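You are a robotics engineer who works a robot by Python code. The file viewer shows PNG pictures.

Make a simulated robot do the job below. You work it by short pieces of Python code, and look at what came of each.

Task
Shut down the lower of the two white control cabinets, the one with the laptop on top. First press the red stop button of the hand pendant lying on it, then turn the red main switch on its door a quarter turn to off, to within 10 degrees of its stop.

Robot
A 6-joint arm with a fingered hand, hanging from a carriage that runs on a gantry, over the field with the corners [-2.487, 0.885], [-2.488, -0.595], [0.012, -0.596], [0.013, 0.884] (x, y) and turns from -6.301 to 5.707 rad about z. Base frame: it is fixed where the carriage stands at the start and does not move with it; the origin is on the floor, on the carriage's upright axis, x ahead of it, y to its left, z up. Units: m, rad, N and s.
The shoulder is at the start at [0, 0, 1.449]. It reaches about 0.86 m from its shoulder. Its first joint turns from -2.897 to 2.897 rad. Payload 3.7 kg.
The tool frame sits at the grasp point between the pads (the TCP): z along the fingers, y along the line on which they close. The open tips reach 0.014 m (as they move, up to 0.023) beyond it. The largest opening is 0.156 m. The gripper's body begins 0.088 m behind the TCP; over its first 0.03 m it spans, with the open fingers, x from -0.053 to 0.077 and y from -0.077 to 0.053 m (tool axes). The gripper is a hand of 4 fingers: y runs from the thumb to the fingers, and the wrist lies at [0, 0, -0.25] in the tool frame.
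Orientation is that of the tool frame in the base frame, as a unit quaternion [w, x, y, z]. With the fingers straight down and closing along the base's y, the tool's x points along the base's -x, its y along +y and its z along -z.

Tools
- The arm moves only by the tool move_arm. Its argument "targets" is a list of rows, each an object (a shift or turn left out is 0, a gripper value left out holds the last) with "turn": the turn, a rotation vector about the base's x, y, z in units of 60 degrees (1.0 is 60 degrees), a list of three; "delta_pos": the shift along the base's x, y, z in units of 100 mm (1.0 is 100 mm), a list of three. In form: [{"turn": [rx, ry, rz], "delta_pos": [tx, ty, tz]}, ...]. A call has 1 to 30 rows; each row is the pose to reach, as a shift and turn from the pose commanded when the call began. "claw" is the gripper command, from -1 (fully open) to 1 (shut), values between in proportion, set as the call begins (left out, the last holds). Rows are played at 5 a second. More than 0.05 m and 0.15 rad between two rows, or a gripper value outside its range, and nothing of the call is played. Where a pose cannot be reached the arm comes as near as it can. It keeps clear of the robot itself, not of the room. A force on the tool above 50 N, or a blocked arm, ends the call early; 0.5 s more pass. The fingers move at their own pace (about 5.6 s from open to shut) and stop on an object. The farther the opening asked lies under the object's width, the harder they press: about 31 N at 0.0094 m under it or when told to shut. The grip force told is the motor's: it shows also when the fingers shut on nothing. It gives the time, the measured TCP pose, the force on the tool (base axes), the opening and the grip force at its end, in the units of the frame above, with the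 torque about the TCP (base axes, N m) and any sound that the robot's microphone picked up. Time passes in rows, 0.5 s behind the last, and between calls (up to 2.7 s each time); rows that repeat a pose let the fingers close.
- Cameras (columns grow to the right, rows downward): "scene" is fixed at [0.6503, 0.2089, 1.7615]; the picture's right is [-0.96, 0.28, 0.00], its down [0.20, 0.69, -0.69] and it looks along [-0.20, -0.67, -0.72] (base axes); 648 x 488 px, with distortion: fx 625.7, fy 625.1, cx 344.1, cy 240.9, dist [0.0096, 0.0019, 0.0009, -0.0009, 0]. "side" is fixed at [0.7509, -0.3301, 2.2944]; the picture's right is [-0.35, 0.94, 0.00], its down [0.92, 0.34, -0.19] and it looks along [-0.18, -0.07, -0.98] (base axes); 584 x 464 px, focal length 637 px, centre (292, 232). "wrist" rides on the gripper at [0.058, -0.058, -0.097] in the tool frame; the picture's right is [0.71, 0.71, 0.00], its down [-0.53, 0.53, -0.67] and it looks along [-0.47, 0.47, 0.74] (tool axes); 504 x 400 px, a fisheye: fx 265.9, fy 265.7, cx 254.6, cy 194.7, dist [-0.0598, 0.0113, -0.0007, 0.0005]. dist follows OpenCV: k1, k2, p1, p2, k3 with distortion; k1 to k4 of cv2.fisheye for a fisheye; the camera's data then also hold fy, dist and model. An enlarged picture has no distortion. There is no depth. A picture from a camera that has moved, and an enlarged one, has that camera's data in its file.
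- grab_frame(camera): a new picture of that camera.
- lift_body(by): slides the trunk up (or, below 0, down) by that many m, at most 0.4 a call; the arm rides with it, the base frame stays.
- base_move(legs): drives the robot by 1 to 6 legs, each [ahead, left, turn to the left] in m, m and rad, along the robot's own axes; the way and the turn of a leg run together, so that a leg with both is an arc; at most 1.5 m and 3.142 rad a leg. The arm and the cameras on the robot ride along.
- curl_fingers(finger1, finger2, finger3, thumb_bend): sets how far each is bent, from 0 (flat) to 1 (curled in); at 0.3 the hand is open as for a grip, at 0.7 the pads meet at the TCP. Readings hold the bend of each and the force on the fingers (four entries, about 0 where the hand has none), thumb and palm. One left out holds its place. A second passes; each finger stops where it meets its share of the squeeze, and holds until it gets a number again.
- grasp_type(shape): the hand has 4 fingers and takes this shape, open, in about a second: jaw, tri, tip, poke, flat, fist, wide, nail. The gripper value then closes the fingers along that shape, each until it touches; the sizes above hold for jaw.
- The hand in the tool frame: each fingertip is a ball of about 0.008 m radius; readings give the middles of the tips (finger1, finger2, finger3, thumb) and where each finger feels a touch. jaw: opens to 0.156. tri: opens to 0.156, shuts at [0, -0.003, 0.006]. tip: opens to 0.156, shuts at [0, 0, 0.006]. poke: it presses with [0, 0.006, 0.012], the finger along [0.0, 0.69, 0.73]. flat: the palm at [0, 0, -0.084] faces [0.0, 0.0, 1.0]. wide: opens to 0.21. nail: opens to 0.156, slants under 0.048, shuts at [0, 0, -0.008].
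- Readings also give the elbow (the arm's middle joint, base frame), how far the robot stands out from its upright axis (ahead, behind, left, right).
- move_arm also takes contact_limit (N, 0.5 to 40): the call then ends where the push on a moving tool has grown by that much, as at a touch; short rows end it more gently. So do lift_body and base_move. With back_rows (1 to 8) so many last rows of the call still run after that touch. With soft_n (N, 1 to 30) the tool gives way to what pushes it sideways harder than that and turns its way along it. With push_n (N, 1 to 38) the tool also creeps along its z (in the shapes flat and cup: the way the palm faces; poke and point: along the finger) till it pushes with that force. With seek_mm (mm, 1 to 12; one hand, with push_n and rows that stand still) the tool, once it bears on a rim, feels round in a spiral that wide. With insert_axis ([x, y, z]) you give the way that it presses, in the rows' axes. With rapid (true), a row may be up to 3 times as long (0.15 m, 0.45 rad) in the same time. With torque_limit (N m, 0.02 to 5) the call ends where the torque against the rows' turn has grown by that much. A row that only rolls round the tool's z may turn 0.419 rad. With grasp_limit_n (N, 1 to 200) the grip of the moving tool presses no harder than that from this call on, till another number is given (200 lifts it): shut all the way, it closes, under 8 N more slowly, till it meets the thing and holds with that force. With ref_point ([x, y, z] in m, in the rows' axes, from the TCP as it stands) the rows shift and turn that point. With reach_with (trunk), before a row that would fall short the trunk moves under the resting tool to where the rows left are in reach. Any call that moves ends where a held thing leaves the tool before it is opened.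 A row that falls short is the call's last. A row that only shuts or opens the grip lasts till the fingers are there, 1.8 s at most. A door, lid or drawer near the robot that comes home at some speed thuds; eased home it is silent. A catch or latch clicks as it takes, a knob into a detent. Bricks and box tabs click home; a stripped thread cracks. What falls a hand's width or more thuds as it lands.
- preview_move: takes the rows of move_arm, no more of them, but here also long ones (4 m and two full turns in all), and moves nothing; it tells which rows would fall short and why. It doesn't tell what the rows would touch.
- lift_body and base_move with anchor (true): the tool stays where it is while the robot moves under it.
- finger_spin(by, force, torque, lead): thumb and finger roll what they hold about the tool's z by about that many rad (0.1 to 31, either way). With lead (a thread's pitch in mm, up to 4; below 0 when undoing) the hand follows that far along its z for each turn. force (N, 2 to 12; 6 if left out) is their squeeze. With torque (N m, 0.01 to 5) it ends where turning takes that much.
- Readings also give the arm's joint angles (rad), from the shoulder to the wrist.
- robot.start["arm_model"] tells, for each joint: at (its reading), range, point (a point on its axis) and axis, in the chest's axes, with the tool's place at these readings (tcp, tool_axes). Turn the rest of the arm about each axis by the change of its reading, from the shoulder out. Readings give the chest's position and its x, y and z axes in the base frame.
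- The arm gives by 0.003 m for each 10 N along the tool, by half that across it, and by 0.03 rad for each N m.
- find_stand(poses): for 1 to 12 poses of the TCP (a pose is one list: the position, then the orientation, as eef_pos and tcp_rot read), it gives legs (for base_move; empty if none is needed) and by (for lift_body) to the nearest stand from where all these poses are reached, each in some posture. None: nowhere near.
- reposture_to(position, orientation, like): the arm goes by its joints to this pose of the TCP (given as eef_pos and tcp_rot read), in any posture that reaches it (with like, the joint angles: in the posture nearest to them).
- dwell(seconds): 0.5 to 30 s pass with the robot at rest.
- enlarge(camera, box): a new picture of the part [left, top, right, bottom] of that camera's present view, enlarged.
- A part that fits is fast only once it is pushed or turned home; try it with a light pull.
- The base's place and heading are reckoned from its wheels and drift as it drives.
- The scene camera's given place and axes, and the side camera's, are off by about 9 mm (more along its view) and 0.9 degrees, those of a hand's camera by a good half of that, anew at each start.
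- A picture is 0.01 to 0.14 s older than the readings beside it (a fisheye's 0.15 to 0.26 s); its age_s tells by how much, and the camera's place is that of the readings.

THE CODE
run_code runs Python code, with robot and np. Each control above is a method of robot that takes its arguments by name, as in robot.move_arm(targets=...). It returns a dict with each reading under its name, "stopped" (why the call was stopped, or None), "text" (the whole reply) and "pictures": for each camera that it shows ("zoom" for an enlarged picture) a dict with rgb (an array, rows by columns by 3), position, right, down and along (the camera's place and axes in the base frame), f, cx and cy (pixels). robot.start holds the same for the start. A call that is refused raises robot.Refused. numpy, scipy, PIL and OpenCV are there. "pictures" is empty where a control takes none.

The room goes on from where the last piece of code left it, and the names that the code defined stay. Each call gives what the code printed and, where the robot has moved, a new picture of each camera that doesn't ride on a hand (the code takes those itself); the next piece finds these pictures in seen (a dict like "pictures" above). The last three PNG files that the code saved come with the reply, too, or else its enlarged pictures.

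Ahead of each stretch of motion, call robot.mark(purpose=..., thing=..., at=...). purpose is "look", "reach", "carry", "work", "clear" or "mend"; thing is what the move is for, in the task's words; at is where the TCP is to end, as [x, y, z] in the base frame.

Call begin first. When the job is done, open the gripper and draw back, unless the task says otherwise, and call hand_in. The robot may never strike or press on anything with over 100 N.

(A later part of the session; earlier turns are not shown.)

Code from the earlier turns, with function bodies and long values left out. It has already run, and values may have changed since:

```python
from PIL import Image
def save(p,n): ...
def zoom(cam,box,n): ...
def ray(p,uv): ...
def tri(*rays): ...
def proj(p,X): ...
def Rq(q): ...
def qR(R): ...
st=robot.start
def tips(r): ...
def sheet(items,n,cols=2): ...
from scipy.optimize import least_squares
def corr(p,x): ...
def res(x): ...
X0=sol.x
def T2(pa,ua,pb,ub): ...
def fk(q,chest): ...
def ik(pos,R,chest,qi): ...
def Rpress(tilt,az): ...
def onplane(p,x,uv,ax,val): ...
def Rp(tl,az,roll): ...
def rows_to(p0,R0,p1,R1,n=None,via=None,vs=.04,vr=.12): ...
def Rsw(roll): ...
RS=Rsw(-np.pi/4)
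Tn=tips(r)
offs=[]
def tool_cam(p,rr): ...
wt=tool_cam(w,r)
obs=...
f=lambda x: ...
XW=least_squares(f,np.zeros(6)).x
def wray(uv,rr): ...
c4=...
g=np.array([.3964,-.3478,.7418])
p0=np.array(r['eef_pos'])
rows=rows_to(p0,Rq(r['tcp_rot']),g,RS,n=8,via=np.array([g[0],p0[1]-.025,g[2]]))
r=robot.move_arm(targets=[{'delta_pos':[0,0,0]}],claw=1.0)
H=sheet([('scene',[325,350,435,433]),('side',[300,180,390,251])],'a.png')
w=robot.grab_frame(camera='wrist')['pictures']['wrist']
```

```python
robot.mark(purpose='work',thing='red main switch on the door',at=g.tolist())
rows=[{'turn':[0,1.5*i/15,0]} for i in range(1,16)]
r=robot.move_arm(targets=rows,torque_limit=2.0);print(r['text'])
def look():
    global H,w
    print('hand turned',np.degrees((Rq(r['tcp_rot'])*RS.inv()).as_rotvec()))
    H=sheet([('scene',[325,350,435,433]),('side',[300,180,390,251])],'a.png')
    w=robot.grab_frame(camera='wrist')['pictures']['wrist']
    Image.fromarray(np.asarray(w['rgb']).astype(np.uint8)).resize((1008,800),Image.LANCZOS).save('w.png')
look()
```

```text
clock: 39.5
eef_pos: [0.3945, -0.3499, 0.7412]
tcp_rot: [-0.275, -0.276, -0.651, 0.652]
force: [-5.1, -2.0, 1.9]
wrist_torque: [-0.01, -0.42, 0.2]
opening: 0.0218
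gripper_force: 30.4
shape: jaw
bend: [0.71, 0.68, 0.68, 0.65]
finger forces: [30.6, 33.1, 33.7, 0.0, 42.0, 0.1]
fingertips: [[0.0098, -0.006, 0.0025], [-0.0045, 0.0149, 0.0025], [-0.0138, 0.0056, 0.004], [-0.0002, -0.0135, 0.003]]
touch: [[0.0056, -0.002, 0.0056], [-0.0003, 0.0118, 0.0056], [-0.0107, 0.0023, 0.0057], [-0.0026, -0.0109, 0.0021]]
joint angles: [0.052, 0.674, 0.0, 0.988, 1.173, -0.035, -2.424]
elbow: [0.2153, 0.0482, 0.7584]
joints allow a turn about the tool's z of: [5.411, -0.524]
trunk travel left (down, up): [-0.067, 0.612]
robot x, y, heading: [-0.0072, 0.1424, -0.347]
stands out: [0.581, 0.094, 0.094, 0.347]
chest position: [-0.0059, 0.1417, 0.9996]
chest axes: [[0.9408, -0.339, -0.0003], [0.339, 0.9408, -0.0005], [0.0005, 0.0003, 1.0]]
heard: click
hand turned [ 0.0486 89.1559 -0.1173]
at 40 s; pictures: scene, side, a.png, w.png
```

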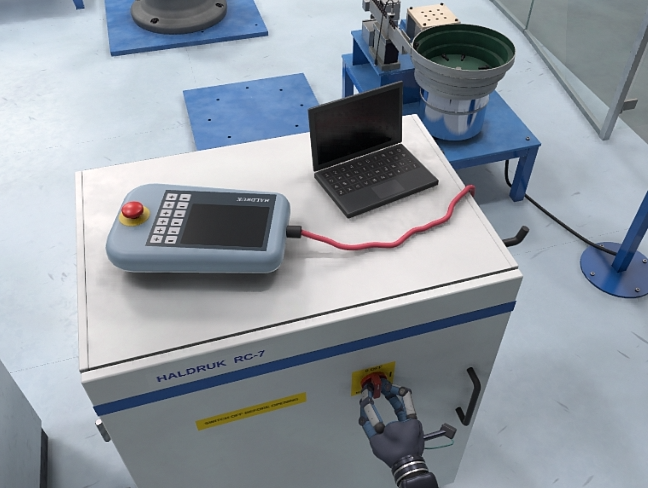

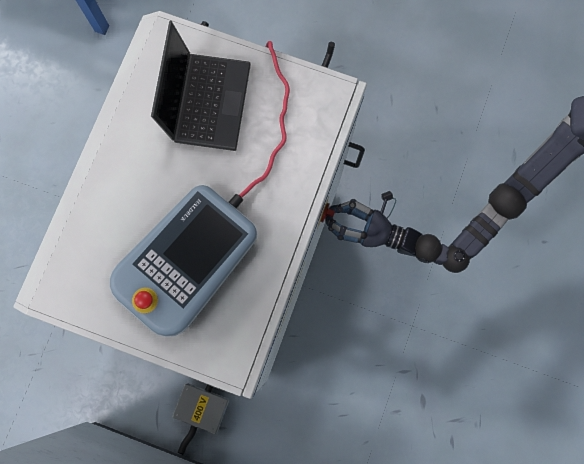

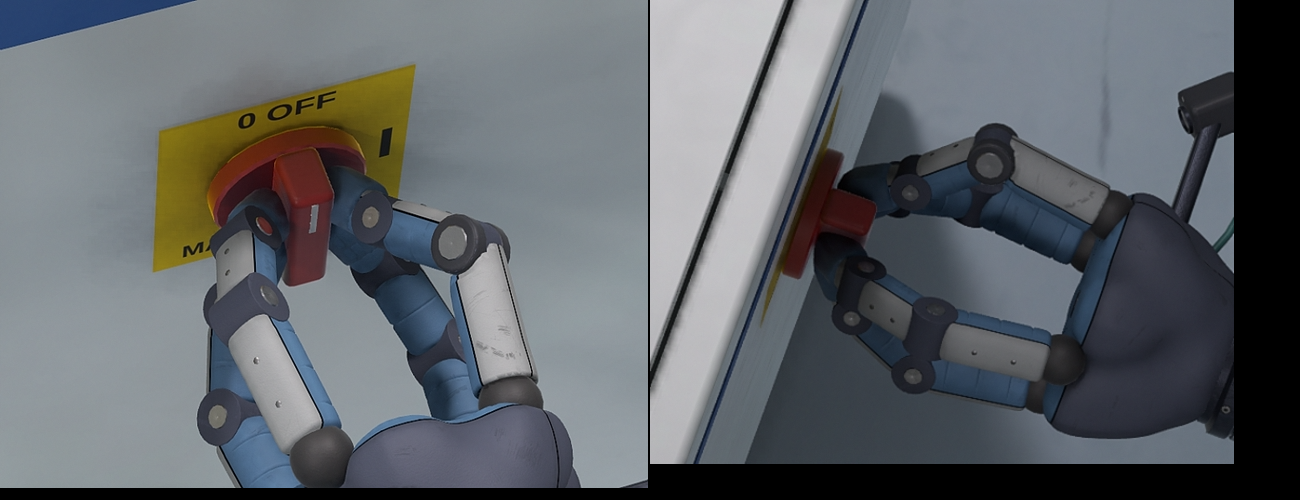

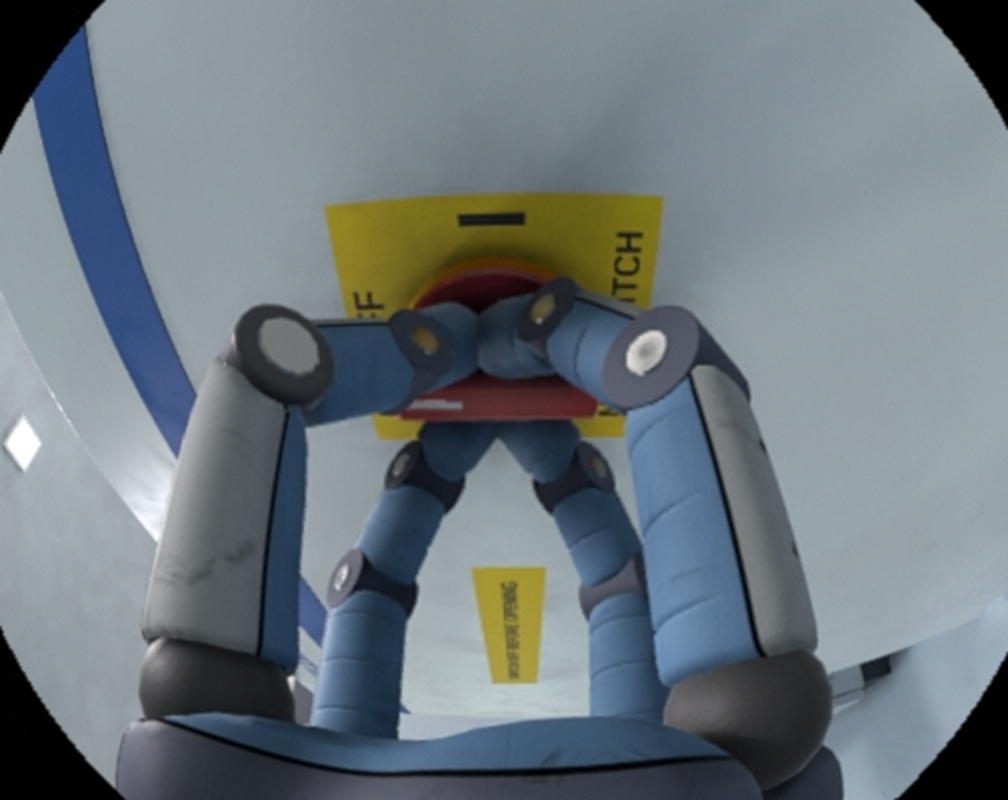

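```python
robot.mark(purpose='clear',thing='red main switch on the door',at=[.396,-.248,.742])
r=robot.move_arm(targets=[{'delta_pos':[0,0,0]}],claw=0.25);print(r['stopped'],r['opening'],r['finger forces'],r['force'])
if max(r['finger forces'])<1:
    p0=np.array(r['eef_pos']);R0=Rq(r['tcp_rot'])
    r=robot.move_arm(targets=rows_to(p0,R0,p0+[0,.10,0],R0,n=7),claw=-1.0);print(r['text'])
K=sheet([('scene',[330,345,420,415]),('scene',[95,180,185,248])],'a.png')
w=robot.grab_frame(camera='wrist')['pictures']['wrist']
Image.fromarray(np.asarray(w['rgb']).astype(np.uint8)).resize((1008,800),Image.LANCZOS).save('w.png')
```

```text
None 0.0579 [0.0, 0.0, 0.0, 0.0, 0.0, 0.1] [1.0, -0.7, 0.1]
clock: 44.4
eef_pos: [0.394, -0.2494, 0.7412]
tcp_rot: [0.273, 0.268, 0.655, -0.652]
force: [-0.9, 0.7, -0.9]
wrist_torque: [-0.03, 0.01, -0.04]
opening: 0.1549
gripper_force: 0.0
shape: jaw
bend: [0.3, 0.3, 0.3, 0.31]
finger forces: [0.0, 0.0, 0.0, 0.0, 0.1, 0.0]
fingertips: [[0.0859, 0.0002, 0.0064], [-0.0003, 0.0856, 0.0062], [-0.086, 0.0007, 0.0065], [0.0001, -0.0857, 0.0061]]
joint angles: [-0.178, 0.557, 0.0, 1.232, 1.403, -0.037, -2.571]
elbow: [0.2012, 0.1069, 0.731]
joints allow a turn about the tool's z of: [5.585, -0.349]
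trunk travel left (down, up): [-0.067, 0.612]
robot x, y, heading: [-0.0072, 0.1424, -0.347]
stands out: [0.582, 0.094, 0.118, 0.269]
chest position: [-0.0057, 0.1415, 1.0009]
chest axes: [[0.9408, -0.3389, 0.0], [0.3389, 0.9408, 0.0], [0.0, 0.0, 1.0]]
at 44 s; pictures: scene, side, a.png, w.png
```

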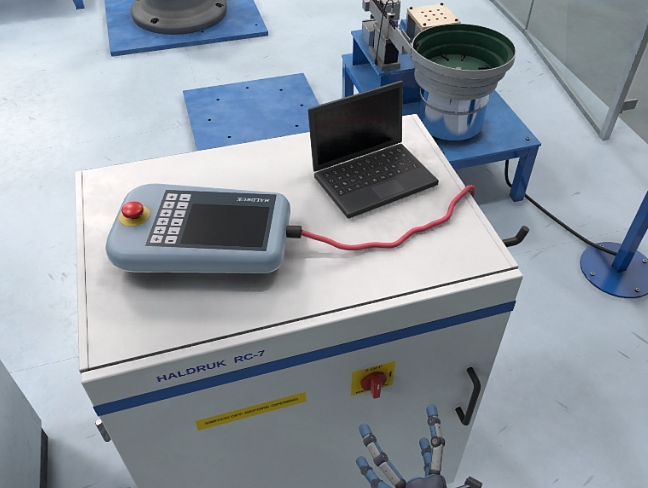

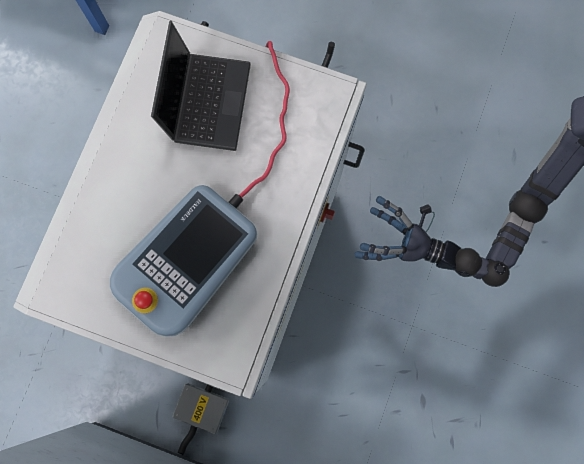

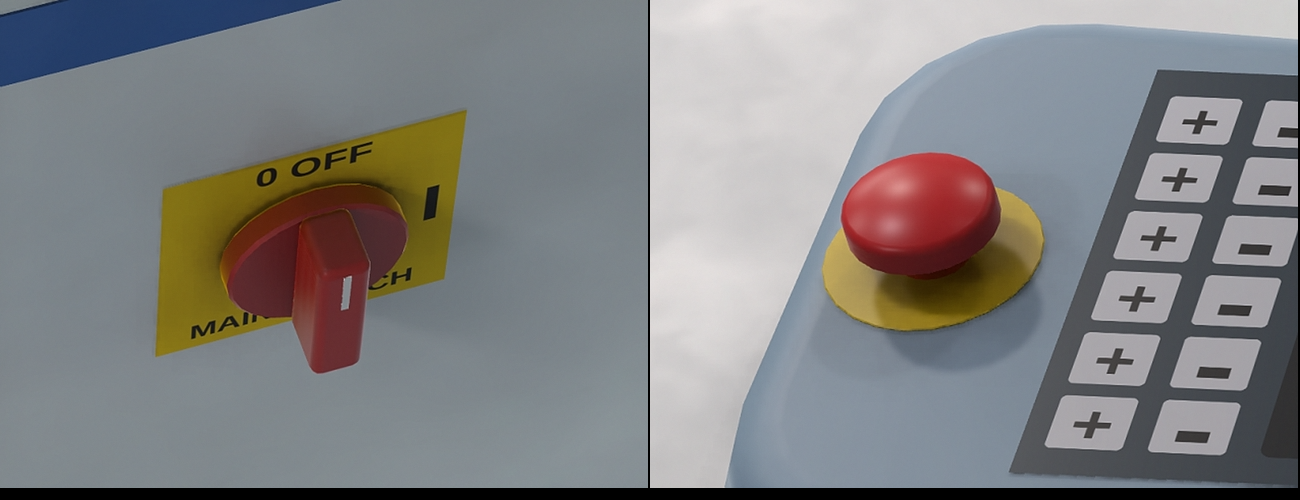

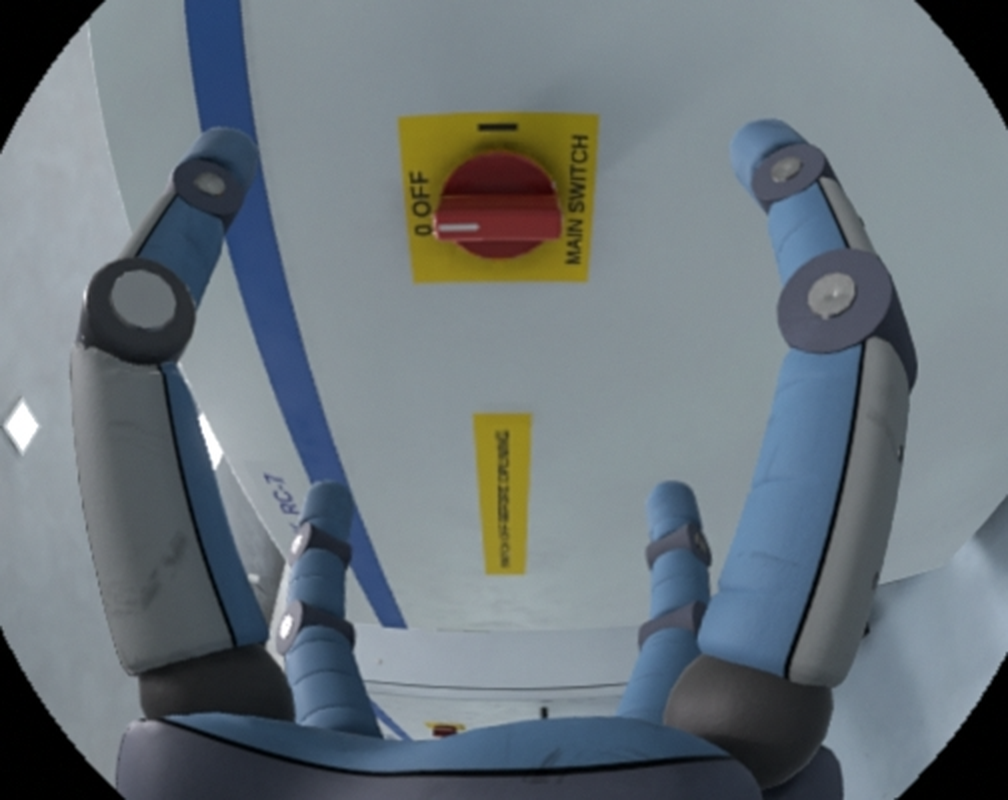

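```python
a,b=[onplane(K[0],X0[:6],uv,1,-.345) for uv in[(369,268),(359,360)]]
print('scene: off vertical',np.degrees(np.arctan2((a-b)[0],(a-b)[2])))
pp=[]
for uv in[(438,240),(559,238)]:
    o,d=wray(np.array(uv)/2,r);pp.append(o+d*(-.346-o[1])/d[1])
print('wrist: off vertical',np.degrees(np.arctan2((pp[0]-pp[1])[0],(pp[0]-pp[1])[2])))
```

```text
scene: off vertical -0.029830215921901004
wrist: off vertical 0.5895182437907223
at 44 s; pictures: none, as the robot has not moved
```

Request:
hand_in()

```text
Handed in.
```

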